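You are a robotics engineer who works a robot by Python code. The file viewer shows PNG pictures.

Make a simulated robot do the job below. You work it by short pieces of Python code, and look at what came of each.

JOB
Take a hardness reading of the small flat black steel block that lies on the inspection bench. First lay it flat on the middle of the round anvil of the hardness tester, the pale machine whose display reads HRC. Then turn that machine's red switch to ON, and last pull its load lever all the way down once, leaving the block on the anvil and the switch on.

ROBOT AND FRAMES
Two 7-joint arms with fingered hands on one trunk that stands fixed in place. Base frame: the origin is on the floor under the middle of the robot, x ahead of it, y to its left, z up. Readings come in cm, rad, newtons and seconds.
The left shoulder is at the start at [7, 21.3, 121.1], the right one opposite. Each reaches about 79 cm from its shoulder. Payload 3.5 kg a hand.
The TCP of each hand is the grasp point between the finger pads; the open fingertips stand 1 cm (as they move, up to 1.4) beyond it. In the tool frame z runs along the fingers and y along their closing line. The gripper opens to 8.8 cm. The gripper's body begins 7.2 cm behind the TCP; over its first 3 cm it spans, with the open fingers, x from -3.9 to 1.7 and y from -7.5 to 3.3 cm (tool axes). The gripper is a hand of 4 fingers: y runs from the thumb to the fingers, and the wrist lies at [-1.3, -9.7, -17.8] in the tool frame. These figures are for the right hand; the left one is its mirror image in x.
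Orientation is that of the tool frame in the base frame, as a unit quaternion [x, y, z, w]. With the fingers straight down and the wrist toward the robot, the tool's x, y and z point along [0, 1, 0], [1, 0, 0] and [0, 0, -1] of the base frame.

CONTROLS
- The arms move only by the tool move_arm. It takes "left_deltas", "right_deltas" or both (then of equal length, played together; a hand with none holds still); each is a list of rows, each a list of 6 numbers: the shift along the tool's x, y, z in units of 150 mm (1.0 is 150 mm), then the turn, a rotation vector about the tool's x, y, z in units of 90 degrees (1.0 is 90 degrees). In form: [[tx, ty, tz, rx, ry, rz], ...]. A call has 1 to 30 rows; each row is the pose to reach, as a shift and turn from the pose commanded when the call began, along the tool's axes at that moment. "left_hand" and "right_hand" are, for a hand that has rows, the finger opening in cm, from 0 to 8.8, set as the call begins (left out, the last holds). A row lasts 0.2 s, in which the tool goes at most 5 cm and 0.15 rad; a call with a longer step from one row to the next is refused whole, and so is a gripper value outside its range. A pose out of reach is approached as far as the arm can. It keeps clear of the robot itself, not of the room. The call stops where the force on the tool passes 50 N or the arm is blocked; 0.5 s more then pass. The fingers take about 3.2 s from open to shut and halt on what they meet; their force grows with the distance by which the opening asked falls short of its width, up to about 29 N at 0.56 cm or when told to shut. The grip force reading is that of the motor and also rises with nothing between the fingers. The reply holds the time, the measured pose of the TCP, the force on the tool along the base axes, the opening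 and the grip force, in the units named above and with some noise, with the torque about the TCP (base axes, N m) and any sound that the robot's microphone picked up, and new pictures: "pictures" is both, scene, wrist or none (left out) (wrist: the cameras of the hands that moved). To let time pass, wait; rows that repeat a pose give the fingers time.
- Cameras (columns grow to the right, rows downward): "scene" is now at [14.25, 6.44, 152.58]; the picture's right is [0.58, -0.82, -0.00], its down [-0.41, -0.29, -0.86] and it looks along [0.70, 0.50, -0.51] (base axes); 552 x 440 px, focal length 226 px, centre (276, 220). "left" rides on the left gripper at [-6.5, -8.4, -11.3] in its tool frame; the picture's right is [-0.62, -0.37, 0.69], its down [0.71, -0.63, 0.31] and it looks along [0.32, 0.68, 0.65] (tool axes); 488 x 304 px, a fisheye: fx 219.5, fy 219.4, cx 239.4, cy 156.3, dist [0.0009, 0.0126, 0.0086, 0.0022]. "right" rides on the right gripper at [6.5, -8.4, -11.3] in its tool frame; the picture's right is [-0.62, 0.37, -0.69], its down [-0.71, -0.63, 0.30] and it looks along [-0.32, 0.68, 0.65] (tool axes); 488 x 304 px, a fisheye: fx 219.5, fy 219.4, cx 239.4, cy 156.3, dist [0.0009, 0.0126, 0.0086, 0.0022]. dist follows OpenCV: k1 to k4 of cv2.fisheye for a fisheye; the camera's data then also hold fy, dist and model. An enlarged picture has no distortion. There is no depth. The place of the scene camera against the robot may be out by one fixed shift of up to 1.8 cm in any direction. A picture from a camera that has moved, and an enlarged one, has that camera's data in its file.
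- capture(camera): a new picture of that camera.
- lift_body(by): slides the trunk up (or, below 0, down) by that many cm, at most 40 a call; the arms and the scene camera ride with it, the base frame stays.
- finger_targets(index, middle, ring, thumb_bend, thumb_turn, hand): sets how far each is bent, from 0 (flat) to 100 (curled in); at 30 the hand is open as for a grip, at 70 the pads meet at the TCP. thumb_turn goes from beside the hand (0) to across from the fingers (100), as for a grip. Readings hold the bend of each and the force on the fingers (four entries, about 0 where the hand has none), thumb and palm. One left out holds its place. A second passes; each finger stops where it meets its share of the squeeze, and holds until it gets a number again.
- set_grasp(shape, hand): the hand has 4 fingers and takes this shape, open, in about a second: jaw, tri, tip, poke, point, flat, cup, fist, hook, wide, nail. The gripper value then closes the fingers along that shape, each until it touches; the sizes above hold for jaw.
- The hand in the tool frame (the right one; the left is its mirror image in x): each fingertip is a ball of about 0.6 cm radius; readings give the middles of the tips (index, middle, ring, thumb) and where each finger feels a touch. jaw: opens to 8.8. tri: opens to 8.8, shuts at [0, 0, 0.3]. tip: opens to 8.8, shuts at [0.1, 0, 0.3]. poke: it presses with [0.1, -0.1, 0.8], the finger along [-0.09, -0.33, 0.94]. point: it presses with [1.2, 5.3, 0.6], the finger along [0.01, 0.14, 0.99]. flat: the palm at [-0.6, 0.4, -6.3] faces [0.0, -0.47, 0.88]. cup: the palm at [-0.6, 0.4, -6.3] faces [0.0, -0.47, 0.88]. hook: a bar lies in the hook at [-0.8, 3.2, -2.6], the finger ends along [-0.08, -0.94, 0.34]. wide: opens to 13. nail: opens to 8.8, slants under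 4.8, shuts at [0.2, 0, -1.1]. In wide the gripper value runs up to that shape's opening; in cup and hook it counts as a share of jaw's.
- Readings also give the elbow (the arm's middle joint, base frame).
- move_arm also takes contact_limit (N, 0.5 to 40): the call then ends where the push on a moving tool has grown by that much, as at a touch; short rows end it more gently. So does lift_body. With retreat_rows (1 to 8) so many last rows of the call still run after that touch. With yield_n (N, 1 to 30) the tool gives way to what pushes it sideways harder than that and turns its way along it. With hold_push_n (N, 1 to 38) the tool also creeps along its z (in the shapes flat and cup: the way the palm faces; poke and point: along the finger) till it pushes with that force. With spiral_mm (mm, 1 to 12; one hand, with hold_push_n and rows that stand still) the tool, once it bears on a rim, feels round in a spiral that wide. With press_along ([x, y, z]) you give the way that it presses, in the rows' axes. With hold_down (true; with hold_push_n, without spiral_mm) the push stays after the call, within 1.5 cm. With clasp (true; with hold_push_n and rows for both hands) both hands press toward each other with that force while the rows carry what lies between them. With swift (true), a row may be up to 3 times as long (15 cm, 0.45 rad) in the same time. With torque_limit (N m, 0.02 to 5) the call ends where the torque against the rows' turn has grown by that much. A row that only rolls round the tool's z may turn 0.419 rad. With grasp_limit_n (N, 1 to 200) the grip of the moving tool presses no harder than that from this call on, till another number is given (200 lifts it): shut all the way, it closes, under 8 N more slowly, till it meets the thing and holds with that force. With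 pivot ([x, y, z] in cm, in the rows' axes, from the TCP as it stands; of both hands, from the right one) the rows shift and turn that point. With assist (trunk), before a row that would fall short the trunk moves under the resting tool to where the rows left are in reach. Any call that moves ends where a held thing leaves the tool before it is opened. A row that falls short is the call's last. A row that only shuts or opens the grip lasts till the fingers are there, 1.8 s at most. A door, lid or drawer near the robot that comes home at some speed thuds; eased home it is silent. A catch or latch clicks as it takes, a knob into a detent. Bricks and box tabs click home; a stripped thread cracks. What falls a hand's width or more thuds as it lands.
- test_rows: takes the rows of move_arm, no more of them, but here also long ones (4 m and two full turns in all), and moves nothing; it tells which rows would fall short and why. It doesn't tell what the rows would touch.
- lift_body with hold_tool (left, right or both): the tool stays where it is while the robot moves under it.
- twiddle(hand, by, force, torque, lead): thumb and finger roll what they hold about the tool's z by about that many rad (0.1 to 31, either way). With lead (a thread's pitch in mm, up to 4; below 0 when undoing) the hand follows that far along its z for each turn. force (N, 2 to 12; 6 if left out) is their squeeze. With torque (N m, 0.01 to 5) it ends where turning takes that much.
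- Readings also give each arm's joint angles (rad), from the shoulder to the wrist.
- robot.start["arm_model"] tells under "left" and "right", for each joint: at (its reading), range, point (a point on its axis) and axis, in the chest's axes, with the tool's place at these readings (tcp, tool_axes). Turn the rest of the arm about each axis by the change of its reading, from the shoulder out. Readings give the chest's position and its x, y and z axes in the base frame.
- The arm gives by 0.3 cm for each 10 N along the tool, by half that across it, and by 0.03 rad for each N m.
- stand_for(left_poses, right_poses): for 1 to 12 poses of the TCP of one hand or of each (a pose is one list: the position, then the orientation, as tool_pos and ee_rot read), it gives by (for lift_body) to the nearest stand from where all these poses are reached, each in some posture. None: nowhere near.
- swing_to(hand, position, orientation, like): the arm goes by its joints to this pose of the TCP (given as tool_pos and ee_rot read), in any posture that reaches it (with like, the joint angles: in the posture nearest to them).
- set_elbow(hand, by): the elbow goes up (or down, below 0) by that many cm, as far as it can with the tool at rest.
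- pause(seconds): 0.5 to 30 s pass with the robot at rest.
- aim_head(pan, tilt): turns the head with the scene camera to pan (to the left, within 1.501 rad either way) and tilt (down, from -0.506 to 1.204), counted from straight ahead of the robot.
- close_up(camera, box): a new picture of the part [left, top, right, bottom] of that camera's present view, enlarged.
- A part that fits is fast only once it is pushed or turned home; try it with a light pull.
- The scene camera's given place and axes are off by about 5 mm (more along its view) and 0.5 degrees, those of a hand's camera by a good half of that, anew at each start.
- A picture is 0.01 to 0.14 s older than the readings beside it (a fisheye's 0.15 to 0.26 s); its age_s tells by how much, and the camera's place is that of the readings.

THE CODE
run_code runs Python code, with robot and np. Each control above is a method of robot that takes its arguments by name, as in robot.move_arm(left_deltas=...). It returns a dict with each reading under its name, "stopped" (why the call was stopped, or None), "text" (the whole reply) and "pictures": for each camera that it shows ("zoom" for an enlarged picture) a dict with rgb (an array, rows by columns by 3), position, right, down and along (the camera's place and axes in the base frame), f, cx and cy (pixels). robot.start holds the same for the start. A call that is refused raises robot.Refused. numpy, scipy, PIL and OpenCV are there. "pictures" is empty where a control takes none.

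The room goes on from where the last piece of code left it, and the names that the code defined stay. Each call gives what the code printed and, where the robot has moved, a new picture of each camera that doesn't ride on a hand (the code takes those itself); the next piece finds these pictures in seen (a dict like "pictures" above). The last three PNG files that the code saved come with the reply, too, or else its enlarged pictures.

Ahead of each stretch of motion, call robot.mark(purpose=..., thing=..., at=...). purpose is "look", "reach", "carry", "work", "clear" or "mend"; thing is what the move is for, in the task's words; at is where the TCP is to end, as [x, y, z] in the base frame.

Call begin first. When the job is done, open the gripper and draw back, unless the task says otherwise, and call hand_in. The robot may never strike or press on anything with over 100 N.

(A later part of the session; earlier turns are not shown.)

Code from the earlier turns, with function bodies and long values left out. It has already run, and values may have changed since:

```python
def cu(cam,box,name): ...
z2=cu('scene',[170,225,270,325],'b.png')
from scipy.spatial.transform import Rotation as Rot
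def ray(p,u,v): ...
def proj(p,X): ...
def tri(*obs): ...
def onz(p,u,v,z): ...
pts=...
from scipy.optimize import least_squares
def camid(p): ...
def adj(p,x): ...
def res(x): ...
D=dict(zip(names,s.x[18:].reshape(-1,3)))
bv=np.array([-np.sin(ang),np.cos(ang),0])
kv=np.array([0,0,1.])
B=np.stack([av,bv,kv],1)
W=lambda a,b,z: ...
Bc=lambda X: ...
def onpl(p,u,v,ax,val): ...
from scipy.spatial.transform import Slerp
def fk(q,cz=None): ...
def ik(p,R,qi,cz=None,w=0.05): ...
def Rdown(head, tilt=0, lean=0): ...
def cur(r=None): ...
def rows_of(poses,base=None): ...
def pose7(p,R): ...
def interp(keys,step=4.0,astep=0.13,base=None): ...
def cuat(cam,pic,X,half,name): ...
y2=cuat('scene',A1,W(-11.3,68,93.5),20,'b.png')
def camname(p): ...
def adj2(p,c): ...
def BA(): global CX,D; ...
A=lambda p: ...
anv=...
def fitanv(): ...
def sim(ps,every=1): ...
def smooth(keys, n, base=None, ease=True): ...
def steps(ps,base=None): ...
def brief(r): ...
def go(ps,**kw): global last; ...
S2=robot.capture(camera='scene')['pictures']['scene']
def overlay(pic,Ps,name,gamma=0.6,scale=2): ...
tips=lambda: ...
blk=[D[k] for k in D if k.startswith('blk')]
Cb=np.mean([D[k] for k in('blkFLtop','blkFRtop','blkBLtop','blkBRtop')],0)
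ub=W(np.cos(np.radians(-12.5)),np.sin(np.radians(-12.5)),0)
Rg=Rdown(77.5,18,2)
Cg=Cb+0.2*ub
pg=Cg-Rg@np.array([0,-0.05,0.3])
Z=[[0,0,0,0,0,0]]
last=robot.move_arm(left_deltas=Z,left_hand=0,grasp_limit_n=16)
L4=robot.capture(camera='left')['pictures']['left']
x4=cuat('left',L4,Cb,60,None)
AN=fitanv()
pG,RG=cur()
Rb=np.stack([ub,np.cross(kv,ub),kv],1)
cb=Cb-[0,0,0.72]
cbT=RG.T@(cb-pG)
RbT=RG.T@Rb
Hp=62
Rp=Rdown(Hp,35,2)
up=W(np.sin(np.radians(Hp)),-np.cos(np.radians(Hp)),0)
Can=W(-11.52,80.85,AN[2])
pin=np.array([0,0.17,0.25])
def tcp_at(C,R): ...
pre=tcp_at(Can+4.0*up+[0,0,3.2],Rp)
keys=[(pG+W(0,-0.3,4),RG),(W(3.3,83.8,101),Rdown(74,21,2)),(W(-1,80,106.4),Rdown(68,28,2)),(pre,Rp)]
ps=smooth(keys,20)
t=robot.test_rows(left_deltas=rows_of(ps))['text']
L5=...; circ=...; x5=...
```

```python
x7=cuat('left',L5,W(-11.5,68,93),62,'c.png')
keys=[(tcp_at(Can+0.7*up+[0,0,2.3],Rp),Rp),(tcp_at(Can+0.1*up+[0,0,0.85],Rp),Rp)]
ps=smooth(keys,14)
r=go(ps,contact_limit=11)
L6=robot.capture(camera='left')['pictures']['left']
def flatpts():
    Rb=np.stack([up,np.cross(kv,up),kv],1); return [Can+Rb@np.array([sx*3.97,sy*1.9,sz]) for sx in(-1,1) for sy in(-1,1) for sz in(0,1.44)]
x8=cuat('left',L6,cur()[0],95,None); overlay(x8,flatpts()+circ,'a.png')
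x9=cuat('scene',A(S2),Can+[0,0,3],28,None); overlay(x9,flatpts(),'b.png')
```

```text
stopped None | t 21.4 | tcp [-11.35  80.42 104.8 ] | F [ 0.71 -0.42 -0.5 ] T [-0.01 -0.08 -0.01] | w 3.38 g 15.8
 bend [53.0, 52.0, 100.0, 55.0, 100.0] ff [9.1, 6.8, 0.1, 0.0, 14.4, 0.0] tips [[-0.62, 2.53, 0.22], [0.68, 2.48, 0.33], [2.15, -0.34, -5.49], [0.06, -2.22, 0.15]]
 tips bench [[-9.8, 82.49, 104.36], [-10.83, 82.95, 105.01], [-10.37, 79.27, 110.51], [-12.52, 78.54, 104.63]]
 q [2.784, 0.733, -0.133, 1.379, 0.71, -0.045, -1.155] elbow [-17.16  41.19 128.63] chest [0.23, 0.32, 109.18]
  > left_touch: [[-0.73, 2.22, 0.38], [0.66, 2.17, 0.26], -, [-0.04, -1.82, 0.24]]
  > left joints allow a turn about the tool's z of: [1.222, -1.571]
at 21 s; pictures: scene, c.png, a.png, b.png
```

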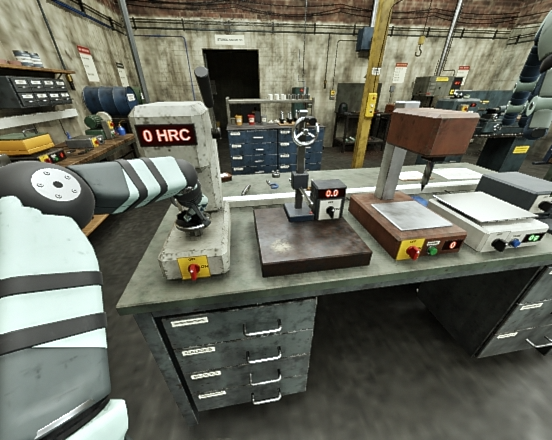

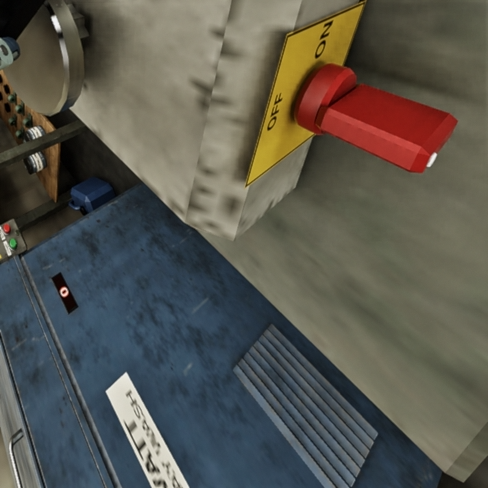

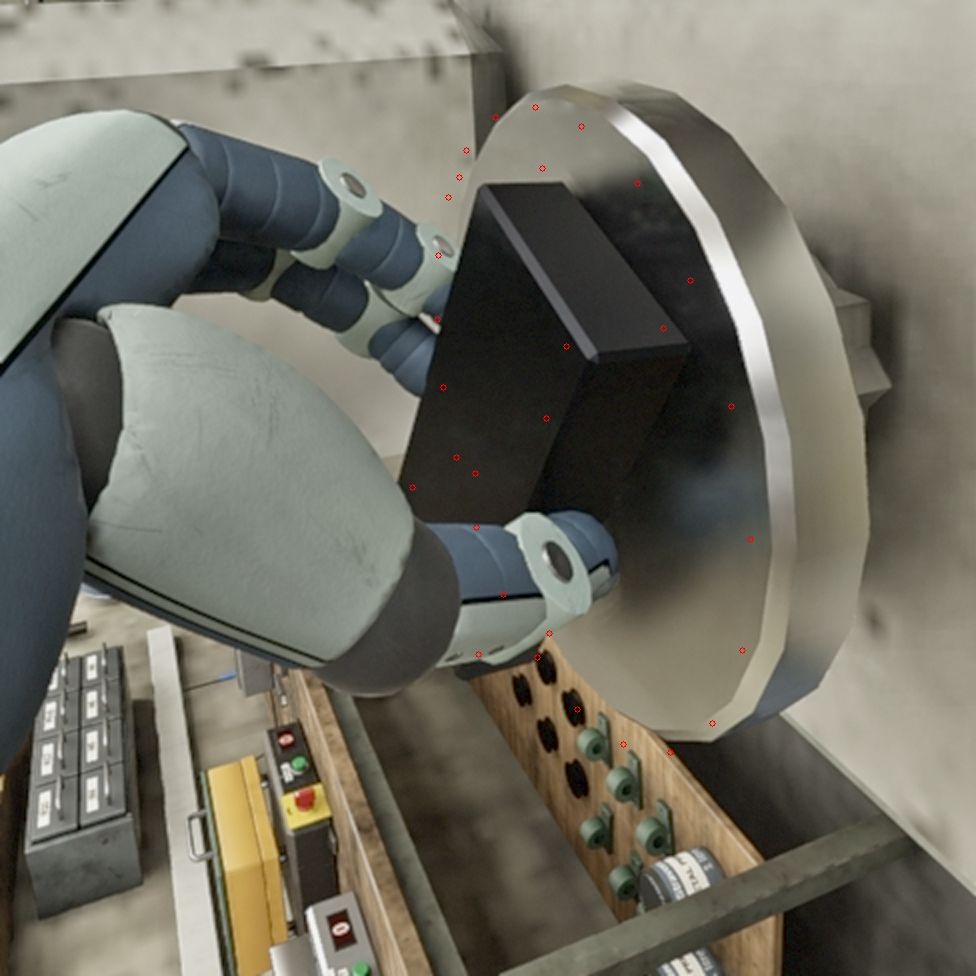

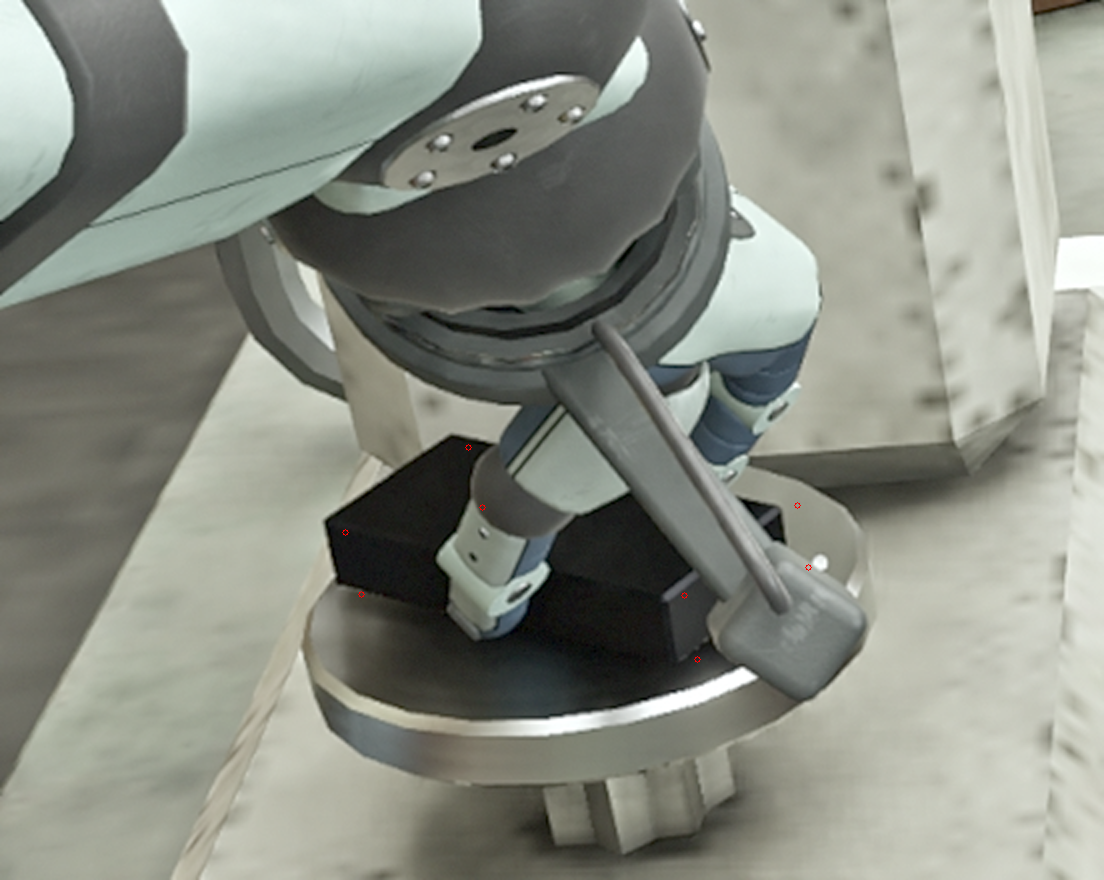

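```python
anv0=list(anv)
anv=[(x8,u/2,v/2) for u,v in [(600,115),(650,165),(730,320),(768,520),(745,680),(710,728),(620,715),(560,660),(480,150),(540,92)]]+[(x9,u/2,v/2) for u,v in [(310,650),(400,708),(540,718),(660,697),(860,560),(800,482),(330,590)]]
AN2=fitanv()
ob=[(x8,478,186,(1,1,1)),(x8,562,182,(1,1,-1)),(x8,594,360,(1,-1,1)),(x8,691,348,(1,-1,-1)),(x9,324,522,(-1,-1,1)),(x9,338,585,(-1,-1,-1)),(x9,452,434,(-1,1,1)),(x9,665,597,(1,-1,1)),(x9,675,661,(1,-1,-1)),(x9,779,506,(1,1,1))]
def fitblk(ob):
    def f(x):
        R=B@Rot.from_euler('ZYX',x[3:],degrees=True).as_matrix(); r=[]
        for p,u,v,s in ob:
            P=B@x[:3]+R@(np.array(s)*[3.97,1.92,0.73]); o,d=ray(A(p),u/2,v/2); r+=list(np.cross(d,P-o))
        return r
    s=least_squares(f,[-11.5,80.8,104.2,-28,0,0]); print(s.x.round(2),np.abs(s.fun).max().round(2)); return s.x
bx=fitblk(ob)
```

```text
[-11.3   80.74 103.39   5.25] [ 0.13  0.15  0.19  0.17  0.13  0.1  -0.15 -0.15 -0.22  0.12  0.22 -0.12
 -0.3  -0.36 -0.1   0.05  0.15]
[-11.83  80.8  104.29 -27.88   3.59  -0.36] 0.19
at 21 s; pictures: none, as the robot has not moved
```

```python
p,R=cur()
r=go(smooth([(p+W(0.38,-0.03,-0.3),R)],3),contact_limit=7)
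x9=cuat('scene',A(S2),Can+[0,0,3],28,None); overlay(x9,flatpts(),'b.png')
print('dot',Bc(tri((A(x7),432,159),(A(y2),256,227))[0]),'TL',Bc(tri((A(x7),246,187),(A(y2),88,78))[0]),'TR',Bc(tri((A(x7),286,33),(A(y2),422,44))[0]),'BR',Bc(tri((A(x7),367,0),(A(y2),470,280))[0]))
print('front',[onpl(A(y2),u,v,1,66.55) for u,v in[(238,213),(272,210),(262,321),(296,319)]])
print('wing',[onpl(A(y2),u,v,1,66.8) for u,v in[(231,208),(279,203),(256,316),(304,315)]])
print('wing back',[onpl(A(y2),u,v,2,95.1) for u,v in[(247,151),(287,149)]])
print('collar',[onpl(A(y2),u,v,1,69.0) for u,v in[(212,200),(351,195),(280,147)]])
overlay(y2,[],'a.png',gamma=0.7)
```

```text
stopped None | t 22.2 | tcp [-11.28  80.34 104.64] | F [-2.62  2.04  4.  ] T [ 0.08 -0.09  0.02] | w 3.39 g 16.2
 bend [53.0, 52.0, 100.0, 55.0, 100.0] ff [14.0, 6.6, 0.0, 0.0, 14.5, 0.0] tips [[-0.53, 2.49, 0.31], [0.68, 2.48, 0.33], [2.15, -0.34, -5.49], [0.06, -2.22, 0.15]]
 tips bench [[-9.87, 82.43, 104.18], [-10.77, 82.87, 104.87], [-10.29, 79.16, 110.34], [-12.44, 78.45, 104.46]]
 q [2.779, 0.731, -0.127, 1.386, 0.71, -0.035, -1.145] elbow [-17.16  41.39 128.72] chest [0.24, 0.23, 109.08]
  > left_touch: [[-0.75, 2.43, 0.62], [0.74, 2.23, 0.24], -, [0.04, -1.79, 0.16]]
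  > left joints allow a turn about the tool's z of: [1.222, -1.571]
dot [-11.5   66.57  94.29] TL [-15.71  69.84  97.09] TR [-7.23 69.92 97.09] BR [-7.26 69.82 88.63]
front [array([-11.91,  66.55,  94.9 ]), array([-11.07,  66.55,  94.87]), array([-12.03,  66.55,  91.09]), array([-11.17,  66.55,  91.02])]
wing [array([-12.13,  66.8 ,  94.87]), array([-10.93,  66.8 ,  94.86]), array([-12.23,  66.8 ,  91.06]), array([-11.02,  66.8 ,  90.89])]
wing back [array([-11.99,  68.73,  95.1 ]), array([-10.95,  68.63,  95.1 ])]
collar [array([-13.28,  69.  ,  93.33]), array([-9.72, 69.  , 92.96]), array([-11.22,  69.  ,  94.89])]
at 22 s; pictures: scene, b.png, a.png
```

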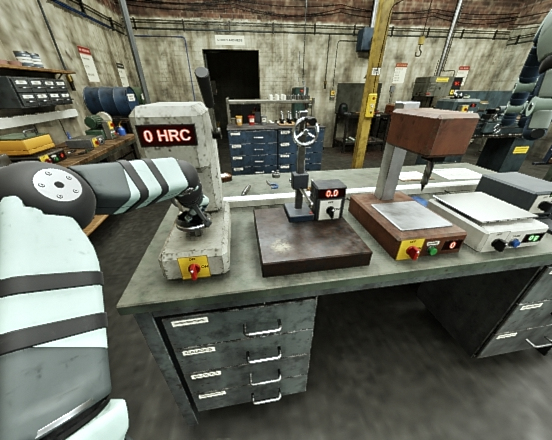

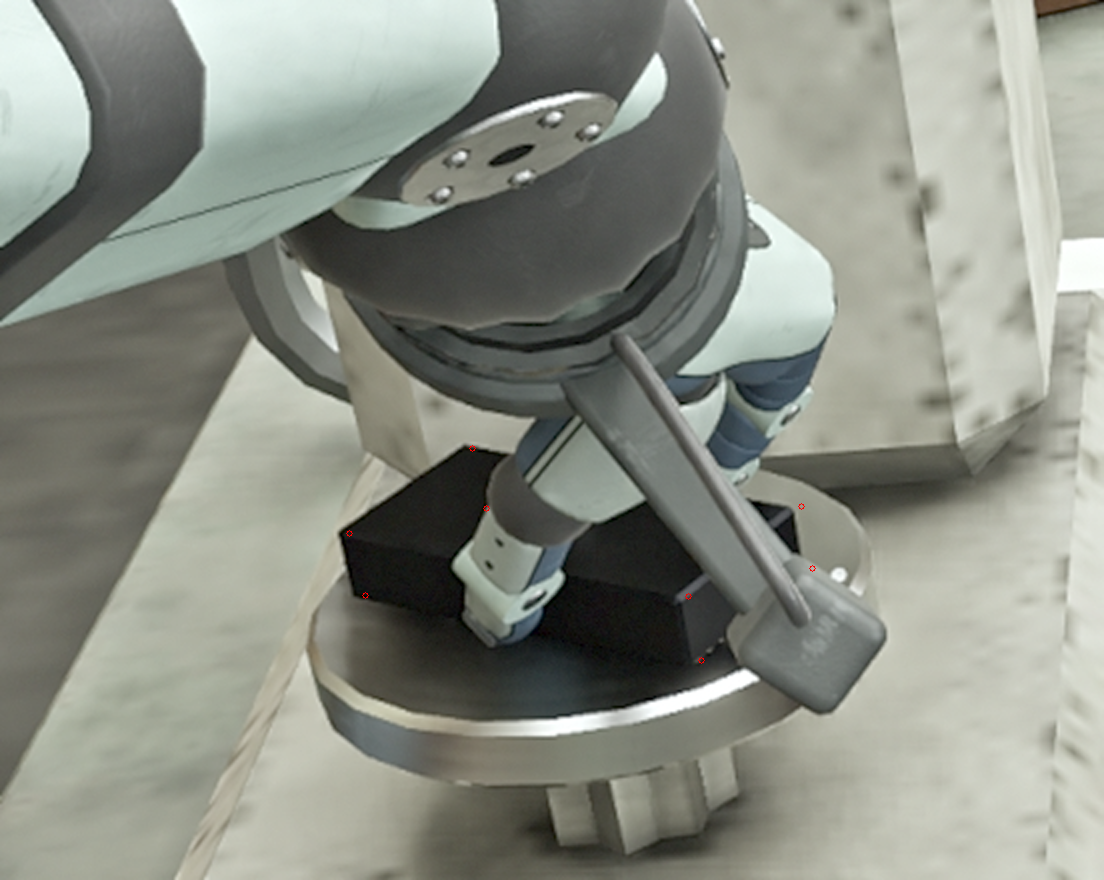

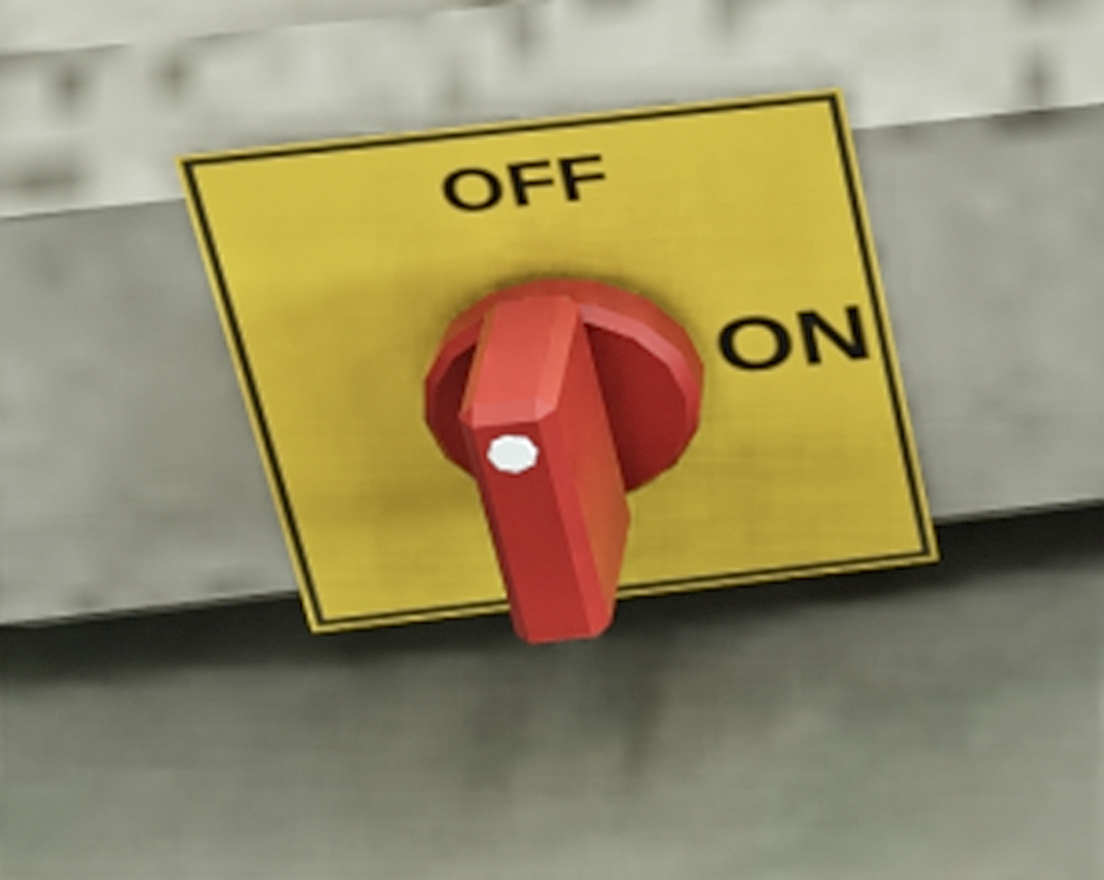

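```python
print('bench front',onpl(A(z2),300,421,2,88.05),onpl(A(z2),550,388,2,88.05))
Ks=W(-11.5,67.7,92.9)
def Rsw(psi,beta=20,alpha=8,opt=2):
    y=np.array([1.,0,0])*(1 if opt==2 else -1); z=np.array([0,1.,0]); x=np.cross(y,z)
    R=np.stack([x,y,z],1)
    R=Rot.from_euler('x',-beta,degrees=True).as_matrix()@R
    R=R@Rot.from_euler('x',-alpha if opt==2 else alpha,degrees=True).as_matrix()
    return B@Rot.from_euler('y',psi,degrees=True).as_matrix()@R
pin2=np.array([0,0,0.25])
def Psw(psi,back=0,**k):
    R=Rsw(psi,**k); return (Ks-R@pin2-back*bv,R)
print((B.T@Rsw(0)).round(2),(B.T@Rsw(90)).round(2))
p,R=cur()
def mid(Ra,Rb,t): return Slerp([0,1],Rot.from_matrix([Ra,Rb]))(t).as_matrix()
Rs=Rsw(0)
keys=[(p+3*up+[0,0,2.6],R),(W(-8,71,107),mid(R,Rs,0.2)),(W(-10,63.5,101),mid(R,Rs,0.7)),(Psw(0)[0]+W(0,-4.5,1.5),Rs)]
ps=smooth(keys,17); print(steps(ps))
ps2=ps+[Psw(0)]+[Psw(a) for a in range(10,101,10)]
sim(ps2)
print(robot.test_rows(left_deltas=rows_of(ps2))['text'])
```

```text
bench front [-3.99 62.63 88.05] [14.2  62.38 88.05]
[[ 0.    0.99  0.14]
 [ 0.34 -0.13  0.93]
 [ 0.94  0.05 -0.34]] [[ 0.94  0.05 -0.34]
 [ 0.34 -0.13  0.93]
 [ 0.   -0.99 -0.14]]
(np.float64(3.0652762088734247), 0.10641142510037675)
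0 [-10.  80. 106.] [ 2.76  0.69 -0.1   1.37  0.73 -0.06 -1.13] 0.0 el [-16.  41. 129.] j5 [ -6.  61. 125.] j6 [ -7.  67. 121.]
1 [ -8.8  79.2 107.2] [ 2.77  0.66 -0.08  1.38  0.76 -0.08 -1.11] 0.0 el [-16.  41. 130.] j5 [ -4.  60. 126.] j6 [ -5.  66. 122.]
2 [ -8.4  77.7 107.2] [ 2.86  0.67 -0.1   1.51  0.75 -0.01 -1.11] 0.0 el [-17.  40. 130.] j5 [ -5.  58. 126.] j6 [ -6.  64. 122.]
3 [ -8.1  74.8 107.2] [ 2.97  0.56 -0.28  1.73  0.59  0.05 -1.04] 0.0 el [-17.  36. 133.] j5 [ -6.  54. 125.] j6 [ -6.  60. 121.]
4 [ -8.   71.8 107. ] [ 2.97  0.29 -0.55  1.93  0.22  0.1  -0.91] 0.0 el [-12.  32. 136.] j5 [ -7.  51. 125.] j6 [ -7.  56. 120.]
5 [ -8.   69.9 106.8] [ 2.97  0.19 -0.68  2.05  0.01  0.2  -0.96] 0.0 el [-10.  30. 137.] j5 [ -9.  49. 124.] j6 [ -8.  54. 119.]
6 [ -8.2  68.2 106.3] [ 2.97  0.14 -0.79  2.15 -0.19  0.3  -1.07] 0.0 el [-10.  29. 137.] j5 [-10.  47. 123.] j6 [ -9.  52. 118.]
7 [ -8.5  66.7 105.4] [ 2.97  0.14 -0.9   2.24 -0.38  0.4  -1.26] 0.0 el [-10.  29. 137.] j5 [-13.  45. 122.] j6 [-11.  50. 117.]
8 [ -8.9  65.4 104.3] [ 2.97  0.19 -1.    2.31 -0.59  0.46 -1.51] 0.0 el [-11.  30. 137.] j5 [-16.  44. 120.] j6 [-13.  48. 115.]
9 [ -9.3  64.4 103.1] [ 2.97  0.28 -1.1   2.35 -0.8   0.48 -1.8 ] 0.0 el [-14.  32. 136.] j5 [-18.  44. 117.] j6 [-14.  47. 113.]
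10 [ -9.8  63.7 101.8] [ 2.97  0.4  -1.19  2.36 -0.98  0.45 -2.07] 0.0 el [-16.  34. 135.] j5 [-21.  43. 115.] j6 [-16.  47. 111.]
11 [-10.1  63.4 100.6] [ 2.97  0.51 -1.25  2.35 -1.11  0.39 -2.28] 0.0 el [-19.  35. 133.] j5 [-23.  43. 112.] j6 [-18.  47. 109.]
12 [-10.4  63.2  99.3] [ 2.97  0.61 -1.29  2.31 -1.2   0.31 -2.45] 0.0 el [-21.  37. 131.] j5 [-25.  43. 110.] j6 [-19.  47. 107.]
13 [-10.8  63.1  97.9] [ 2.97  0.7  -1.32  2.27 -1.26  0.24 -2.57] 0.0 el [-22.  38. 129.] j5 [-26.  43. 108.] j6 [-21.  47. 106.]
14 [-11.1  63.   96.6] [ 2.97  0.78 -1.35  2.22 -1.3   0.17 -2.67] 0.0 el [-24.  39. 128.] j5 [-27.  43. 106.] j6 [-22.  47. 104.]
15 [-11.3  63.   95.4] [ 2.96  0.85 -1.36  2.17 -1.32  0.11 -2.73] 0.0 el [-25.  40. 126.] j5 [-28.  43. 104.] j6 [-23.  48. 102.]
16 [-11.5  63.   94.5] [ 2.96  0.9  -1.37  2.13 -1.34  0.07 -2.77] 0.0 el [-25.  40. 125.] j5 [-29.  44. 103.] j6 [-24.  48. 101.]
17 [-11.5  67.5  93. ] [ 2.93  0.98 -1.23  1.93 -1.22  0.08 -2.65] 0.0 el [-26.  41. 123.] j5 [-29.  48. 102.] j6 [-24.  53. 100.]
18 [-11.5  67.5  93. ] [ 2.88  0.86 -1.19  1.99 -1.12  0.12 -2.69] 0.0 el [-24.  41. 125.] j5 [-27.  49. 105.] j6 [-22.  53. 102.]
19 [-11.5  67.5  93. ] [ 2.82  0.74 -1.14  2.04 -1.01  0.17 -2.71] 0.0 el [-21.  41. 128.] j5 [-25.  49. 107.] j6 [-21.  53. 103.]
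20 [-11.5  67.5  93. ] [ 2.75  0.62 -1.1   2.08 -0.9   0.23 -2.7 ] 0.0 el [-17.  41. 129.] j5 [-23.  49. 110.] j6 [-19.  53. 105.]
21 [-11.5  67.5  93. ] [ 2.68  0.49 -1.05  2.12 -0.78  0.28 -2.68] 0.0 el [-13.  40. 131.] j5 [-20.  49. 111.] j6 [-16.  53. 106.]
22 [-11.5  67.5  93. ] [ 2.6   0.36 -1.    2.14 -0.66  0.31 -2.63] 0.0 el [ -9.  40. 131.] j5 [-16.  50. 113.] j6 [-14.  53. 107.]
23 [-11.4  67.5  93. ] [ 2.52  0.23 -0.95  2.16 -0.54  0.34 -2.56] 0.0 el [ -4.  39. 131.] j5 [-13.  50. 113.] j6 [-12.  53. 107.]
24 [-11.4  67.5  93. ] [ 2.44  0.11 -0.91  2.16 -0.4   0.34 -2.48] 0.0 el [  0.  38. 130.] j5 [ -9.  50. 113.] j6 [ -9.  53. 107.]
25 [-11.4  67.5  93. ] [ 2.35 -0.01 -0.87  2.15 -0.27  0.32 -2.4 ] 0.0 el [  4.  37. 128.] j5 [ -5.  50. 112.] j6 [ -7.  53. 106.]
26 [-11.4  67.5  92.9] [ 2.25 -0.12 -0.84  2.14 -0.15  0.27 -2.33] 0.0 el [  8.  36. 126.] j5 [ -2.  49. 111.] j6 [ -5.  53. 105.]
27 [-11.4  67.5  92.9] [ 2.15 -0.21 -0.82  2.12 -0.03  0.21 -2.28] 0.0 el [ 11.  35. 124.] j5 [  1.  49. 109.] j6 [ -3.  53. 104.]
every row is in reach
left fingertips at the last pose, as now bent (base frame): [[39.2, 56.1, 90.2], [40.3, 55.5, 90.0], [39.7, 49.7, 93.1], [40.5, 55.7, 94.8]]
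at 22 s; pictures: scene
```

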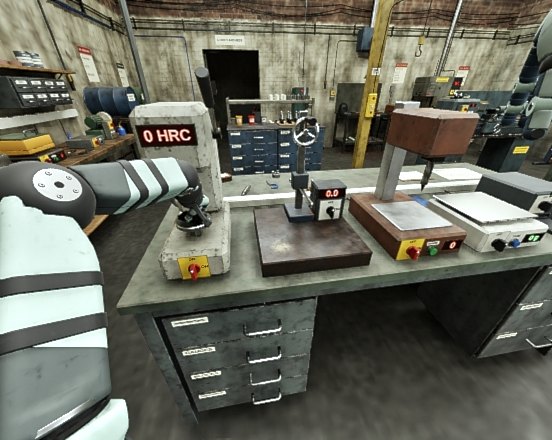

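```python
w1=cuat('scene',A(S2),W(-1.3,77,136),45,'a.png')
Rs1=Rsw(0,opt=1,beta=20,alpha=15)
keys=[(p+3*up+[0,0,2.6],R),(W(-8,71,107),mid(R,Rs1,0.15)),(W(-10,63.5,101),mid(R,Rs1,0.7)),(Psw(0)[0]+W(0,-4.5,1.5),Rs1)]
ps=smooth(keys,24); print(steps(ps))
ps2=ps[1::2]+[Psw(a,opt=1,beta=20,alpha=15) for a in range(0,101,10)]
sim(ps2)
print(robot.test_rows(left_deltas=rows_of(ps2))['text'])
```

```text
(np.float64(2.563200523072137), 0.13255632809762777)
0 [ -8.6  78.9 107.2] [ 2.78  0.66 -0.08  1.4   0.77 -0.08 -1.1 ] 0.0 el [-16.  41. 130.] j5 [ -4.  60. 126.] j6 [ -5.  65. 122.]
1 [ -8.2  75.  107.2] [ 2.95  0.69 -0.09  1.64  0.84  0.07 -0.88] 0.0 el [-19.  38. 131.] j5 [ -5.  56. 126.] j6 [ -6.  61. 122.]
2 [ -8.   70.8 107. ] [ 2.97  0.28 -0.5   1.93  0.37  0.06 -0.35] 0.01 el [-12.  32. 136.] j5 [ -6.  50. 125.] j6 [ -6.  56. 121.]
3 [ -8.1  68.6 106.5] [ 2.97  0.16 -0.61  2.08  0.24  0.18 -0.05] 0.0 el [-10.  30. 137.] j5 [ -6.  48. 124.] j6 [ -7.  53. 120.]
4 [ -8.4  66.7 105.6] [ 2.97  0.11 -0.65  2.21  0.21  0.33  0.24] 0.0 el [ -9.  29. 137.] j5 [ -7.  45. 123.] j6 [ -8.  50. 118.]
5 [ -8.9  65.2 104.3] [ 2.96  0.11 -0.64  2.33  0.28  0.5   0.56] 0.0 el [ -8.  29. 137.] j5 [ -7.  44. 121.] j6 [ -8.  48. 115.]
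6 [ -9.4  64.1 102.8] [ 2.88  0.11 -0.63  2.41  0.36  0.66  0.95] 0.0 el [ -7.  30. 137.] j5 [ -6.  43. 118.] j6 [ -9.  46. 112.]
7 [-10.   63.5 101.2] [ 2.73  0.07 -0.6   2.46  0.48  0.77  1.43] 0.01 el [ -3.  33. 135.] j5 [ -5.  42. 115.] j6 [ -9.  45. 109.]
8 [-10.4  63.3  99.5] [ 2.52  0.02 -0.56  2.48  0.63  0.82  1.98] 0.01 el [  2.  35. 132.] j5 [ -3.  42. 111.] j6 [ -8.  44. 107.]
9 [-10.8  63.1  97.6] [ 2.32 -0.04 -0.53  2.47  0.77  0.81  2.48] 0.01 el [  6.  37. 127.] j5 [ -1.  42. 107.] j6 [ -8.  44. 104.]
10 [-11.2  63.   95.9] [ 2.18 -0.06 -0.49  2.45  0.86  0.77  2.83] 0.0 el [  8.  38. 124.] j5 [ -1.  41. 104.] j6 [ -7.  44. 102.]
11 [-11.5  63.   94.5] [ 2.21  0.22 -0.25  2.42  1.26  0.75  3.  ] 0.07 el [  2.  43. 124.] j5 [ -0.  41. 102.] j6 [ -7.  44. 100.]
12 [-11.6  67.5  93. ] [ 2.22  0.31 -0.29  2.22  1.1   0.76  2.73] 0.0 el [ -0.  44. 124.] j5 [ -1.  46. 101.] j6 [-7. 49. 99.]
13 [-11.6  67.5  93. ] [ 2.12  0.24 -0.28  2.19  1.2   0.69  2.74] 0.0 el [  2.  44. 122.] j5 [ 1. 46. 99.] j6 [-6. 49. 98.]
14 [-11.5  67.5  93. ] [ 2.03  0.18 -0.27  2.16  1.28  0.62  2.71] 0.0 el [  4.  44. 120.] j5 [ 1. 45. 97.] j6 [-5. 49. 97.]
15 [-11.5  67.5  93. ] [ 1.95  0.14 -0.28  2.13  1.36  0.55  2.67] 0.0 el [  6.  43. 117.] j5 [ 2. 45. 95.] j6 [-5. 49. 95.]
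16 [-11.5  67.5  93. ] [ 1.87  0.1  -0.29  2.09  1.43  0.5   2.61] 0.0 el [  7.  43. 115.] j5 [ 2. 45. 93.] j6 [-4. 49. 94.]
17 [-11.5  67.5  93. ] [ 1.78  0.05 -0.33  2.05  1.47  0.44  2.54] 0.0 el [  9.  43. 112.] j5 [ 2. 44. 91.] j6 [-4. 49. 93.]
18 [-11.5  67.5  93. ] [ 1.68 -0.02 -0.4   2.02  1.47  0.38  2.47] 0.0 el [ 10.  41. 110.] j5 [ 1. 44. 90.] j6 [-4. 49. 92.]
19 [-11.4  67.5  93. ] [ 1.58 -0.08 -0.48  1.99  1.47  0.32  2.4 ] 0.0 el [ 11.  40. 107.] j5 [ 0. 44. 88.] j6 [-5. 49. 90.]
20 [-11.4  67.5  93. ] [ 1.47 -0.13 -0.56  1.96  1.47  0.27  2.32] 0.0 el [ 12.  39. 104.] j5 [-1. 43. 86.] j6 [-5. 49. 89.]
21 [-11.4  67.5  93. ] [ 1.37 -0.16 -0.65  1.94  1.47  0.23  2.23] 0.0 el [ 12.  38. 101.] j5 [-3. 43. 85.] j6 [-6. 49. 88.]
22 [-11.4  67.5  93. ] [ 1.27 -0.18 -0.74  1.91  1.47  0.2   2.14] 0.0 el [11. 37. 98.] j5 [-4. 43. 83.] j6 [-7. 49. 87.]
every row is in reach
left fingertips at the last pose, as now bent (base frame): [[41.3, 55.9, 94.9], [40.1, 56.4, 95.1], [36.0, 51.4, 93.7], [39.6, 55.5, 90.5]]
at 22 s; pictures: scene, a.png
```

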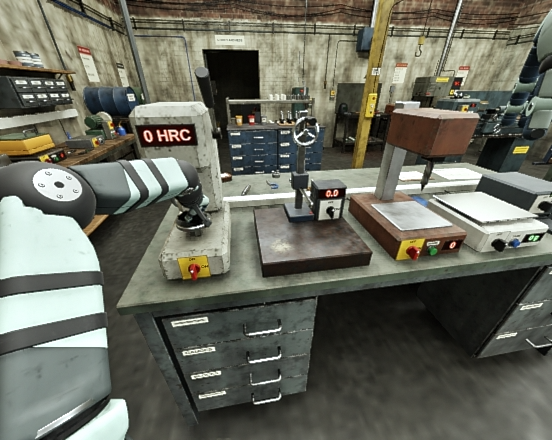

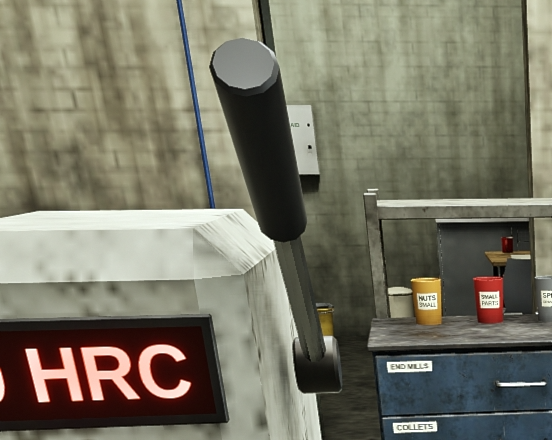

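```python
p,R=cur()
robot.mark(purpose='clear',thing='small flat black steel block',at=list(map(float,(p+3*up+[0,0,2.8]).round(1))))
r=go([(p+[0,0,0.05],R),(p+[0,0,0.1],R),(p+[0,0,0.15],R),(p+[0,0,0.2],R)],left_hand=5.8)
if r['left_width']>5:
    p,R=cur()
    keys=[(p+3*up+[0,0,2.7],R),(W(-8,71.5,107),mid(R,Rs,0.2)),(W(-10,64,101),mid(R,Rs,0.7)),(Psw(0)[0]+W(0,-4.0,1.3),Rs)]
    ps=smooth(keys,18); print(steps(ps))
    t=robot.test_rows(left_deltas=rows_of(ps))['text']; print(t)
    if 'every row is in reach' in t:
        robot.mark(purpose='reach',thing='red switch of the hardness tester',at=list(map(float,Psw(0)[0].round(1))))
        r=go(ps)
        L7=robot.capture(camera='left')['pictures']['left']
        knob=[W(-11.5+sa*0.62,b,92.9+sz*2.05) for sa in(-1,1) for sz in(-1,1) for b in(66.6,69)]
        overlay(L7,tips()+knob,'a.png')
        w2=cuat('left',L7,Ks,60,None); overlay(w2,knob+[D[k] for k in('yTL','yTR','yBL','yBR','dot')],'b.png')
        x9=cuat('scene',A(S2),Can+[0,0,0],40,'c.png')
```

```text
stopped None | t 25.4 | tcp [-11.04  80.39 104.78] | F [ 0.   -0.42  4.3 ] T [ 0.15 -0.11 -0.01] | w 4.7 g 0.0
 bend [43.0, 50.0, 96.0, 50.0, 100.0] ff [3.8, 0.0, 0.1, 0.0, 1.1, 0.0] tips [[-0.6, 3.48, 0.45], [0.67, 2.77, 0.25], [1.98, -0.58, -4.74], [-0.06, -2.31, 0.21]]
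 tips bench [[-9.2, 83.38, 104.2], [-10.36, 83.15, 105.07], [-10.41, 79.17, 109.76], [-12.19, 78.39, 104.48]]
 q [2.772, 0.726, -0.127, 1.384, 0.712, -0.035, -1.141] elbow [-16.6   41.58 128.44] chest [0.15, 0.24, 109.17]
  > left_touch: [[-1.01, 3.83, 1.01], -, -, [-0.06, -1.79, 0.26]]
  > left joints allow a turn about the tool's z of: [1.222, -1.571]
at 25 s; pictures: scene
```

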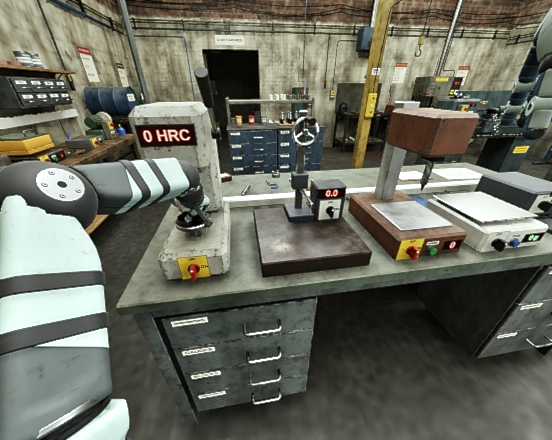

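```python
p,R=cur()
e=-0.3*R[:,1]+0.3*up+np.array([0,0,0.5])
r=go([(p+e*t,R) for t in (0.35,0.7,1)],left_hand=6.4)
x9=cuat('scene',A(S2),Can+[0,0,3],28,None); overlay(x9,flatpts(),'b.png')
x8=cuat('left',L6,p,95,None); overlay(x8,flatpts()+tips(),'a.png')
```

```text
stopped None | t 27.3 | tcp [-11.03  79.97 104.92] | F [-0.14  0.14 -0.1 ] T [-0.03  0.01  0.  ] | w 6.24 g 0.1
 bend [41.0, 41.0, 95.0, 42.0, 99.0] ff [0.1, 0.1, 0.0, 0.0, 0.0, 0.0] tips [[-0.8, 3.78, 0.3], [0.69, 3.81, 0.25], [2.09, -0.46, -4.62], [-0.01, -3.76, 0.2]]
 tips bench [[-8.83, 83.1, 104.34], [-9.87, 83.66, 105.24], [-10.47, 78.96, 109.88], [-12.89, 76.71, 104.63]]
 q [2.787, 0.717, -0.131, 1.401, 0.723, -0.038, -1.138] elbow [-16.91  41.03 128.99] chest [0.17, 0.28, 109.17]
  > left joints allow a turn about the tool's z of: [1.222, -1.571]
at 27 s; pictures: scene, b.png, a.png
```

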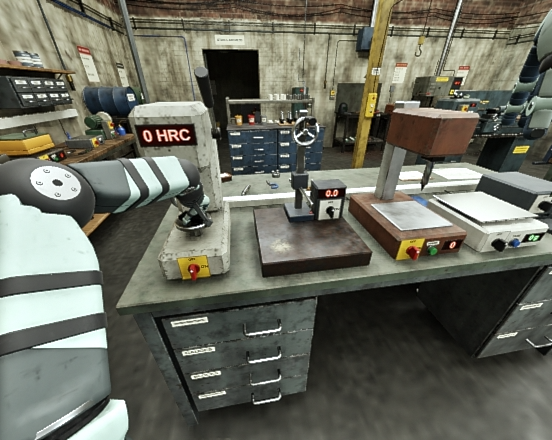

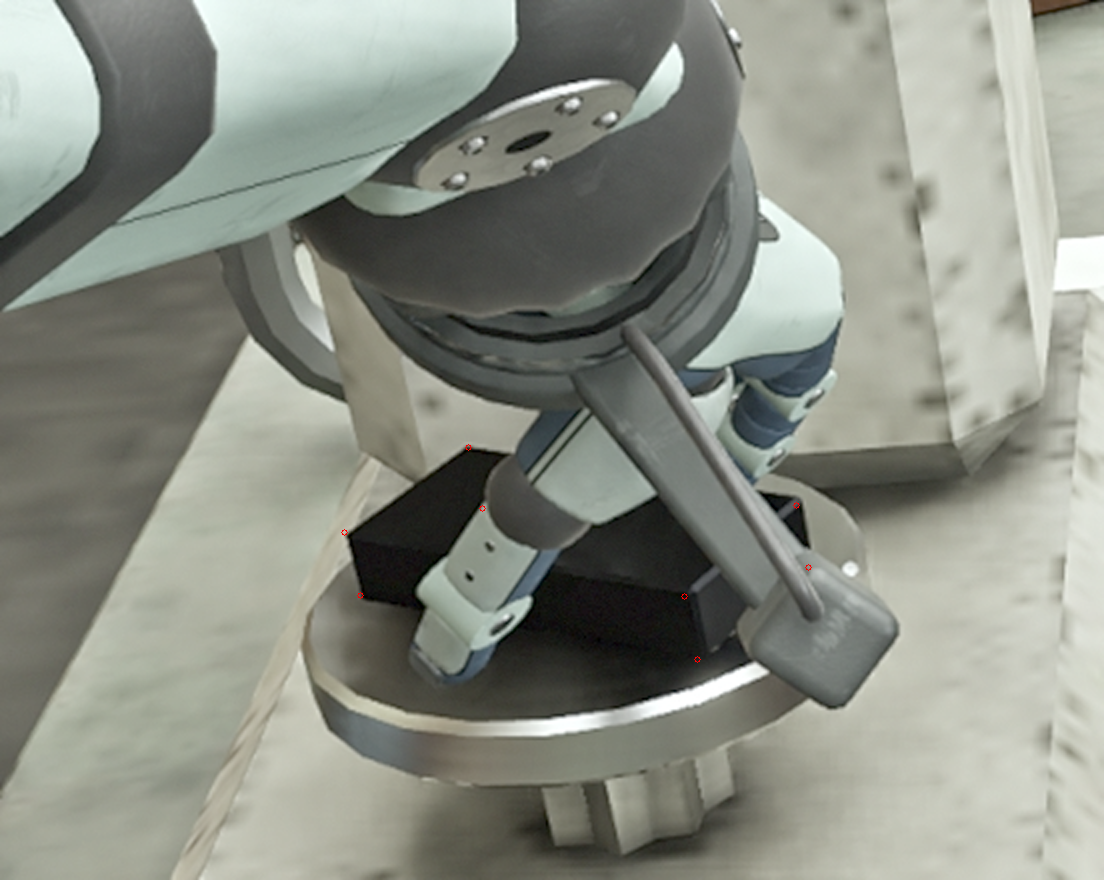

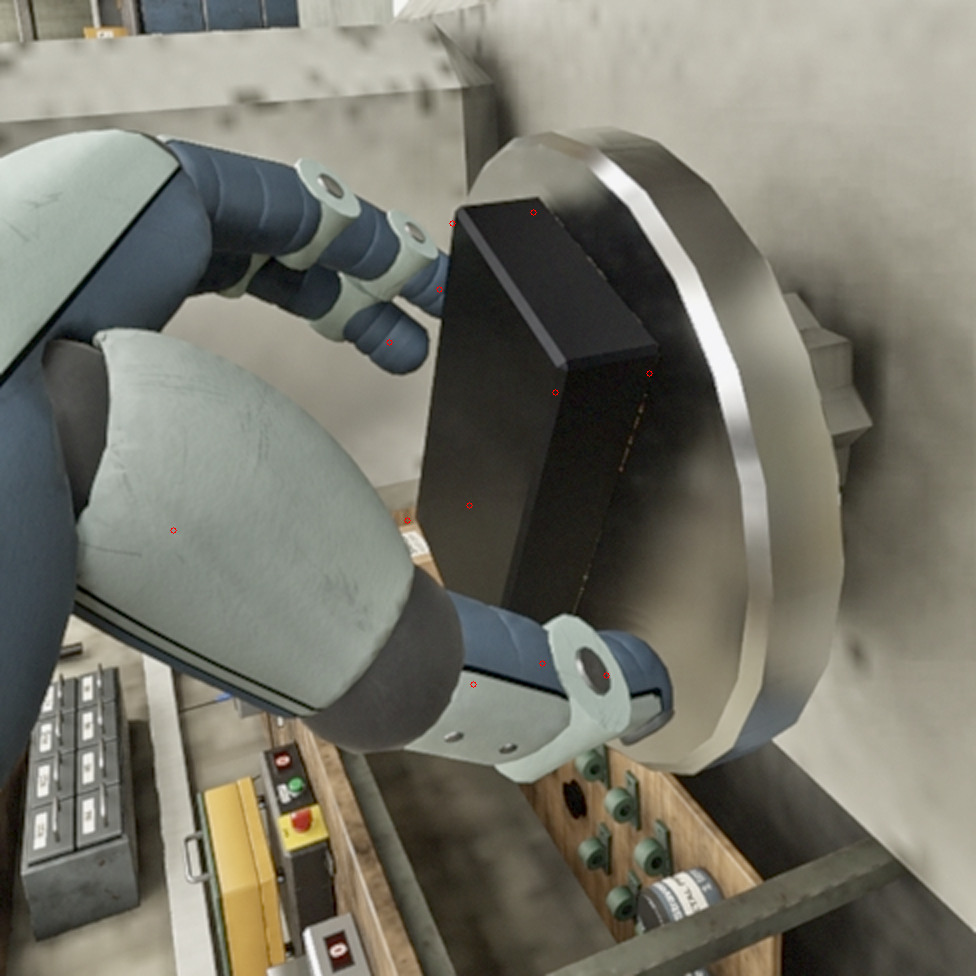

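```python
p,R=cur()
keys=[(p+1.6*up+0.25*R[:,1]+[0,0,1.6],R),(p+3*up+[0,0,2.8],R),(W(-8,71.5,107),mid(R,Rs,0.2)),(W(-10,64,101),mid(R,Rs,0.7)),(Psw(0)[0]+W(0,-4.0,1.3),Rs)]
ps=smooth(keys,20); print(steps(ps)); print([list(Bc(x[0])) for x in ps[:6]])
t=robot.test_rows(left_deltas=rows_of(ps))['text']; print(t)
if 'every row is in reach' in t:
    robot.mark(purpose='reach',thing='red switch of the hardness tester',at=list(map(float,Psw(0)[0].round(1))))
    r=go(ps)
    L7=robot.capture(camera='left')['pictures']['left']
    knob=[W(-11.5+sa*0.62,b,92.9+sz*2.05) for sa in(-1,1) for sz in(-1,1) for b in(66.6,69)]
    overlay(L7,tips()+knob,'a.png')
    w2=cuat('left',L7,Ks,60,None); overlay(w2,knob+[D[k] for k in('yTL','yTR','yBL','yBR','dot')],'b.png')
    x9=cuat('scene',A(S2),Can+[0,0,0],40,'c.png')
```

```text
(np.float64(2.3296943870615765), 0.09077174355962188)
[[np.float64(-10.18), np.float64(79.74), np.float64(105.82)], [np.float64(-9.14), np.float64(79.25), np.float64(106.93)], [np.float64(-8.34), np.float64(78.27), np.float64(107.72)], [np.float64(-8.17), np.float64(76.52), np.float64(107.62)], [np.float64(-8.05), np.float64(74.2), np.float64(107.4)], [np.float64(-8.0), np.float64(72.01), np.float64(107.1)]]
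every row is in reach
left fingertips at the last pose, as now bent (base frame): [[39.4, 49.9, 93.6], [39.7, 50.2, 95.0], [33.7, 51.3, 97.8], [34.9, 56.1, 94.0]]
stopped None | t 31.7 | tcp [-11.52  63.64  94.35] | F [0.78 0.36 0.9 ] T [-0.01  0.01  0.02] | w 6.24 g 0.1
 bend [41.0, 41.0, 95.0, 42.0, 99.0] ff [0.1, 0.1, 0.0, 0.0, 0.0, 0.0] tips [[-0.8, 3.78, 0.3], [0.69, 3.81, 0.25], [2.09, -0.46, -4.62], [-0.01, -3.76, 0.2]]
 tips bench [[-7.74, 63.14, 93.68], [-7.71, 63.6, 95.1], [-12.63, 60.12, 97.86], [-15.21, 64.33, 94.09]]
 q [2.866, 0.895, -1.339, 2.105, -1.408, 0.086, -2.752] elbow [-24.22  40.91 124.7 ] chest [0.31, 0.33, 109.02]
  > left joints allow a turn about the tool's z of: [1.047, -0.175]
at 32 s; pictures: scene, a.png, b.png, c.png
```

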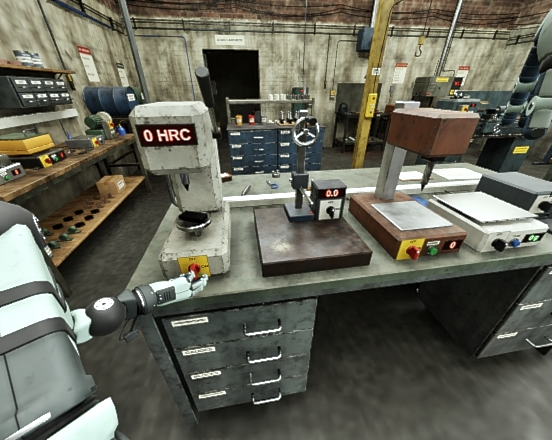

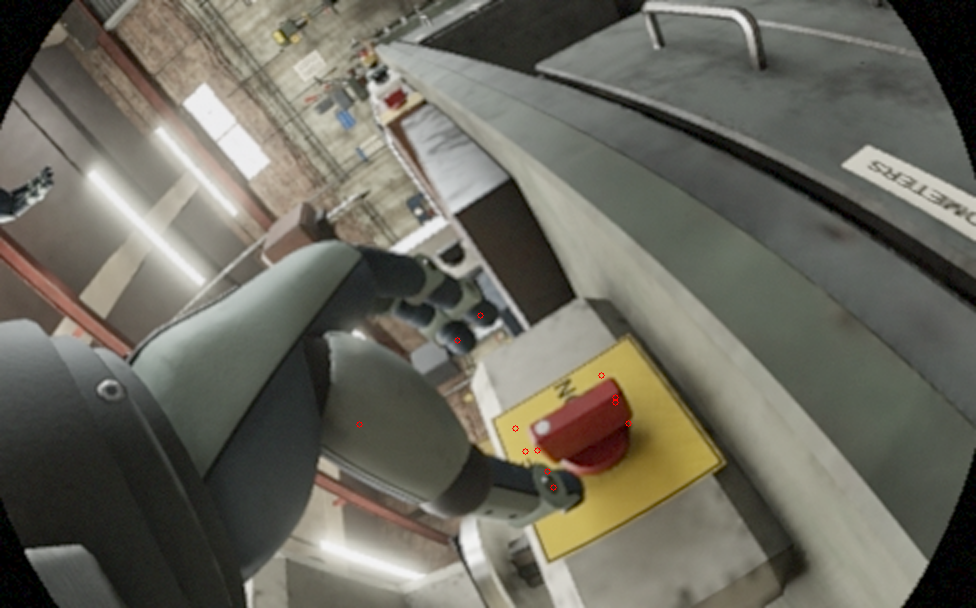

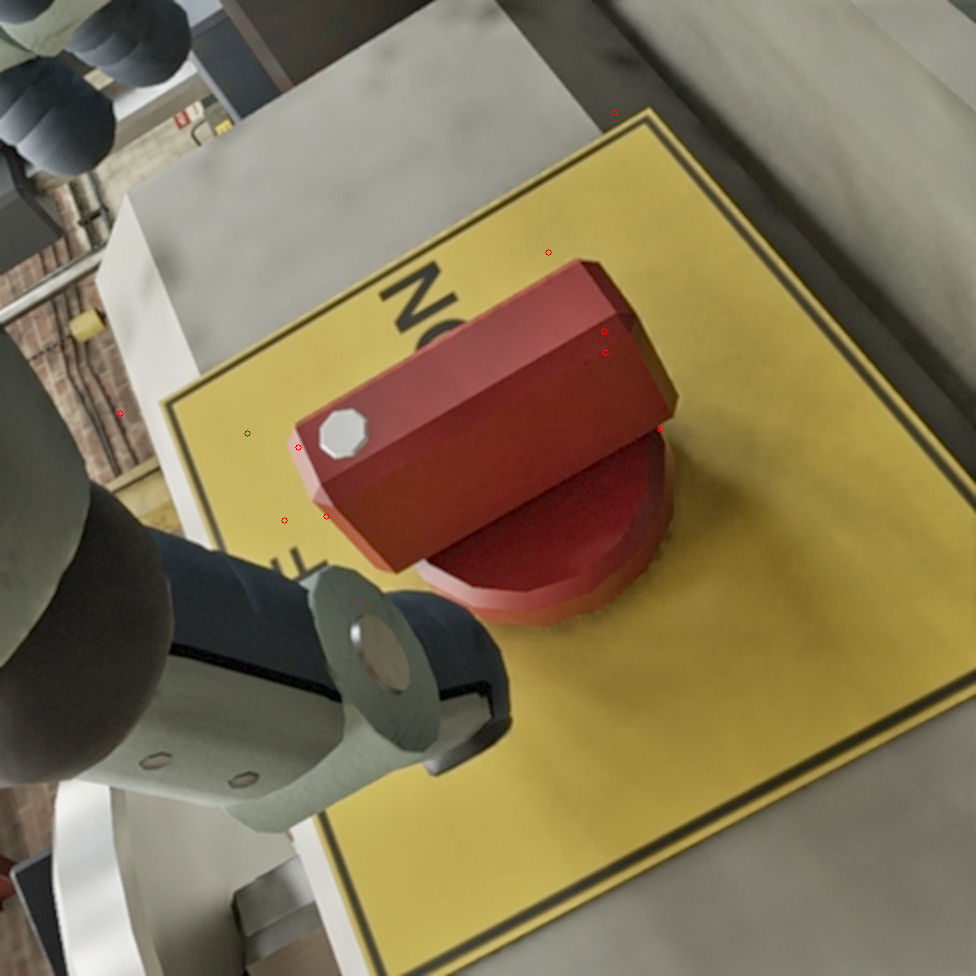

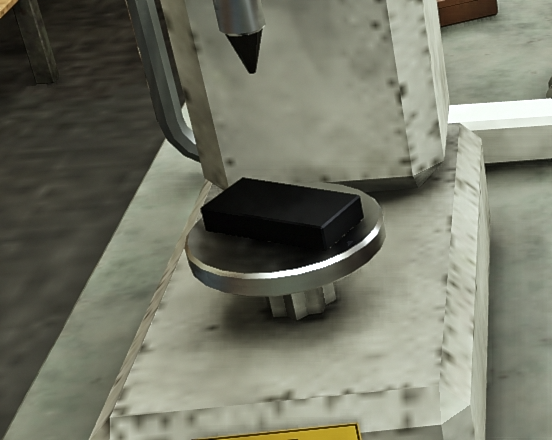

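```python
pts['dot']+=[(x7,432,159),(w2,172,216.5)]
pts['yTL']+=[(x7,246,187),(L7,274.5,281)]
pts['yTR']+=[(x7,286,33),(w2,79.5,201)]
pts['yBR']+=[(x7,367,0),(w2,324.5,53.5)]
pts['yBL']+=[(L7,363.5,233)]
pts['indent']+=[(x5,66,329)]
BA()
Kc=np.mean([D[k] for k in('yTL','yTR','yBL','yBR')],0); print(Bc(Kc))
Kb=Bc(Kc)
knob=[W(Kb[0]+sa*0.62,b,Kb[2]+sz*2.05) for sa in(-1,1) for sz in(-1,1) for b in(Kb[1]-3.1,Kb[1]-0.7)]
overlay(w2,knob+[D[k] for k in('yTL','yTR','yBL','yBR','dot')],'b.png')
```

```text
[[-0.2458  0.5652 -1.368   0.006  -0.0078  0.0018]
 [-0.1683  0.1807  0.0681  0.0036  0.0037 -0.0015]
 [ 0.0653  0.2602  0.0628  0.0008  0.0017 -0.0044]] 41.230380832679586
dot [-11.68  66.6   93.95] [0.13 0.09 0.19]
yTL [-15.82  69.85  96.77] [0.13 0.09 0.18]
yTR [-7.39 69.96 96.77] [0.13 0.09 0.18]
yBR [-7.4  69.86 88.33] [0.14 0.09 0.19]
indent [-11.62  80.81 112.83] [0.14 0.18 0.18]
dTR [ -5.08  73.88 132.34] [0.17 0.32 0.2 ]
dBR [ -5.19  73.95 127.36] [0.15 0.28 0.21]
ball [ 26.6   79.18 102.93] [0.31 0.21 0.34]
FRt [44.24 67.07 93.69] [0.26 0.17 0.27]
FLt [ 8.77 67.27 93.7 ] [0.17 0.17 0.26]
FLb [ 8.64 67.13 88.01] [0.17 0.17 0.27]
FRb [44.19 66.97 88.01] [0.29 0.17 0.31]
blkFLbot [-0.63 85.58 87.96] [0.16 0.17 0.24]
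blkFLtop [-0.64 85.62 89.44] [0.15 0.15 0.22]
blkFRtop [ 7.09 83.99 89.44] [0.17 0.14 0.22]
blkFRbot [ 7.12 83.86 87.96] [0.22 0.2  0.26]
BLt [  8.7  102.3   93.74] [0.3  0.29 0.25]
blkBLtop [ 0.17 89.41 89.44] [0.17 0.17 0.22]
blkBRtop [ 7.95 87.68 89.44] [0.25 0.21 0.22]
yBL [-15.99  69.92  88.34] [0.18 0.12 0.19]
c1 [-3.09 69.97 96.12] [0.16 0.23 0.31]
c2 [-1.68 71.71 95.68] [0.18 0.25 0.34]
c3 [-3.16 69.95 89.07] [0.17 0.32 0.48]
c4 [-1.59 71.4  89.14] [0.19 0.32 0.49]
[-11.65  69.9   92.55]
at 32 s; pictures: b.png
```

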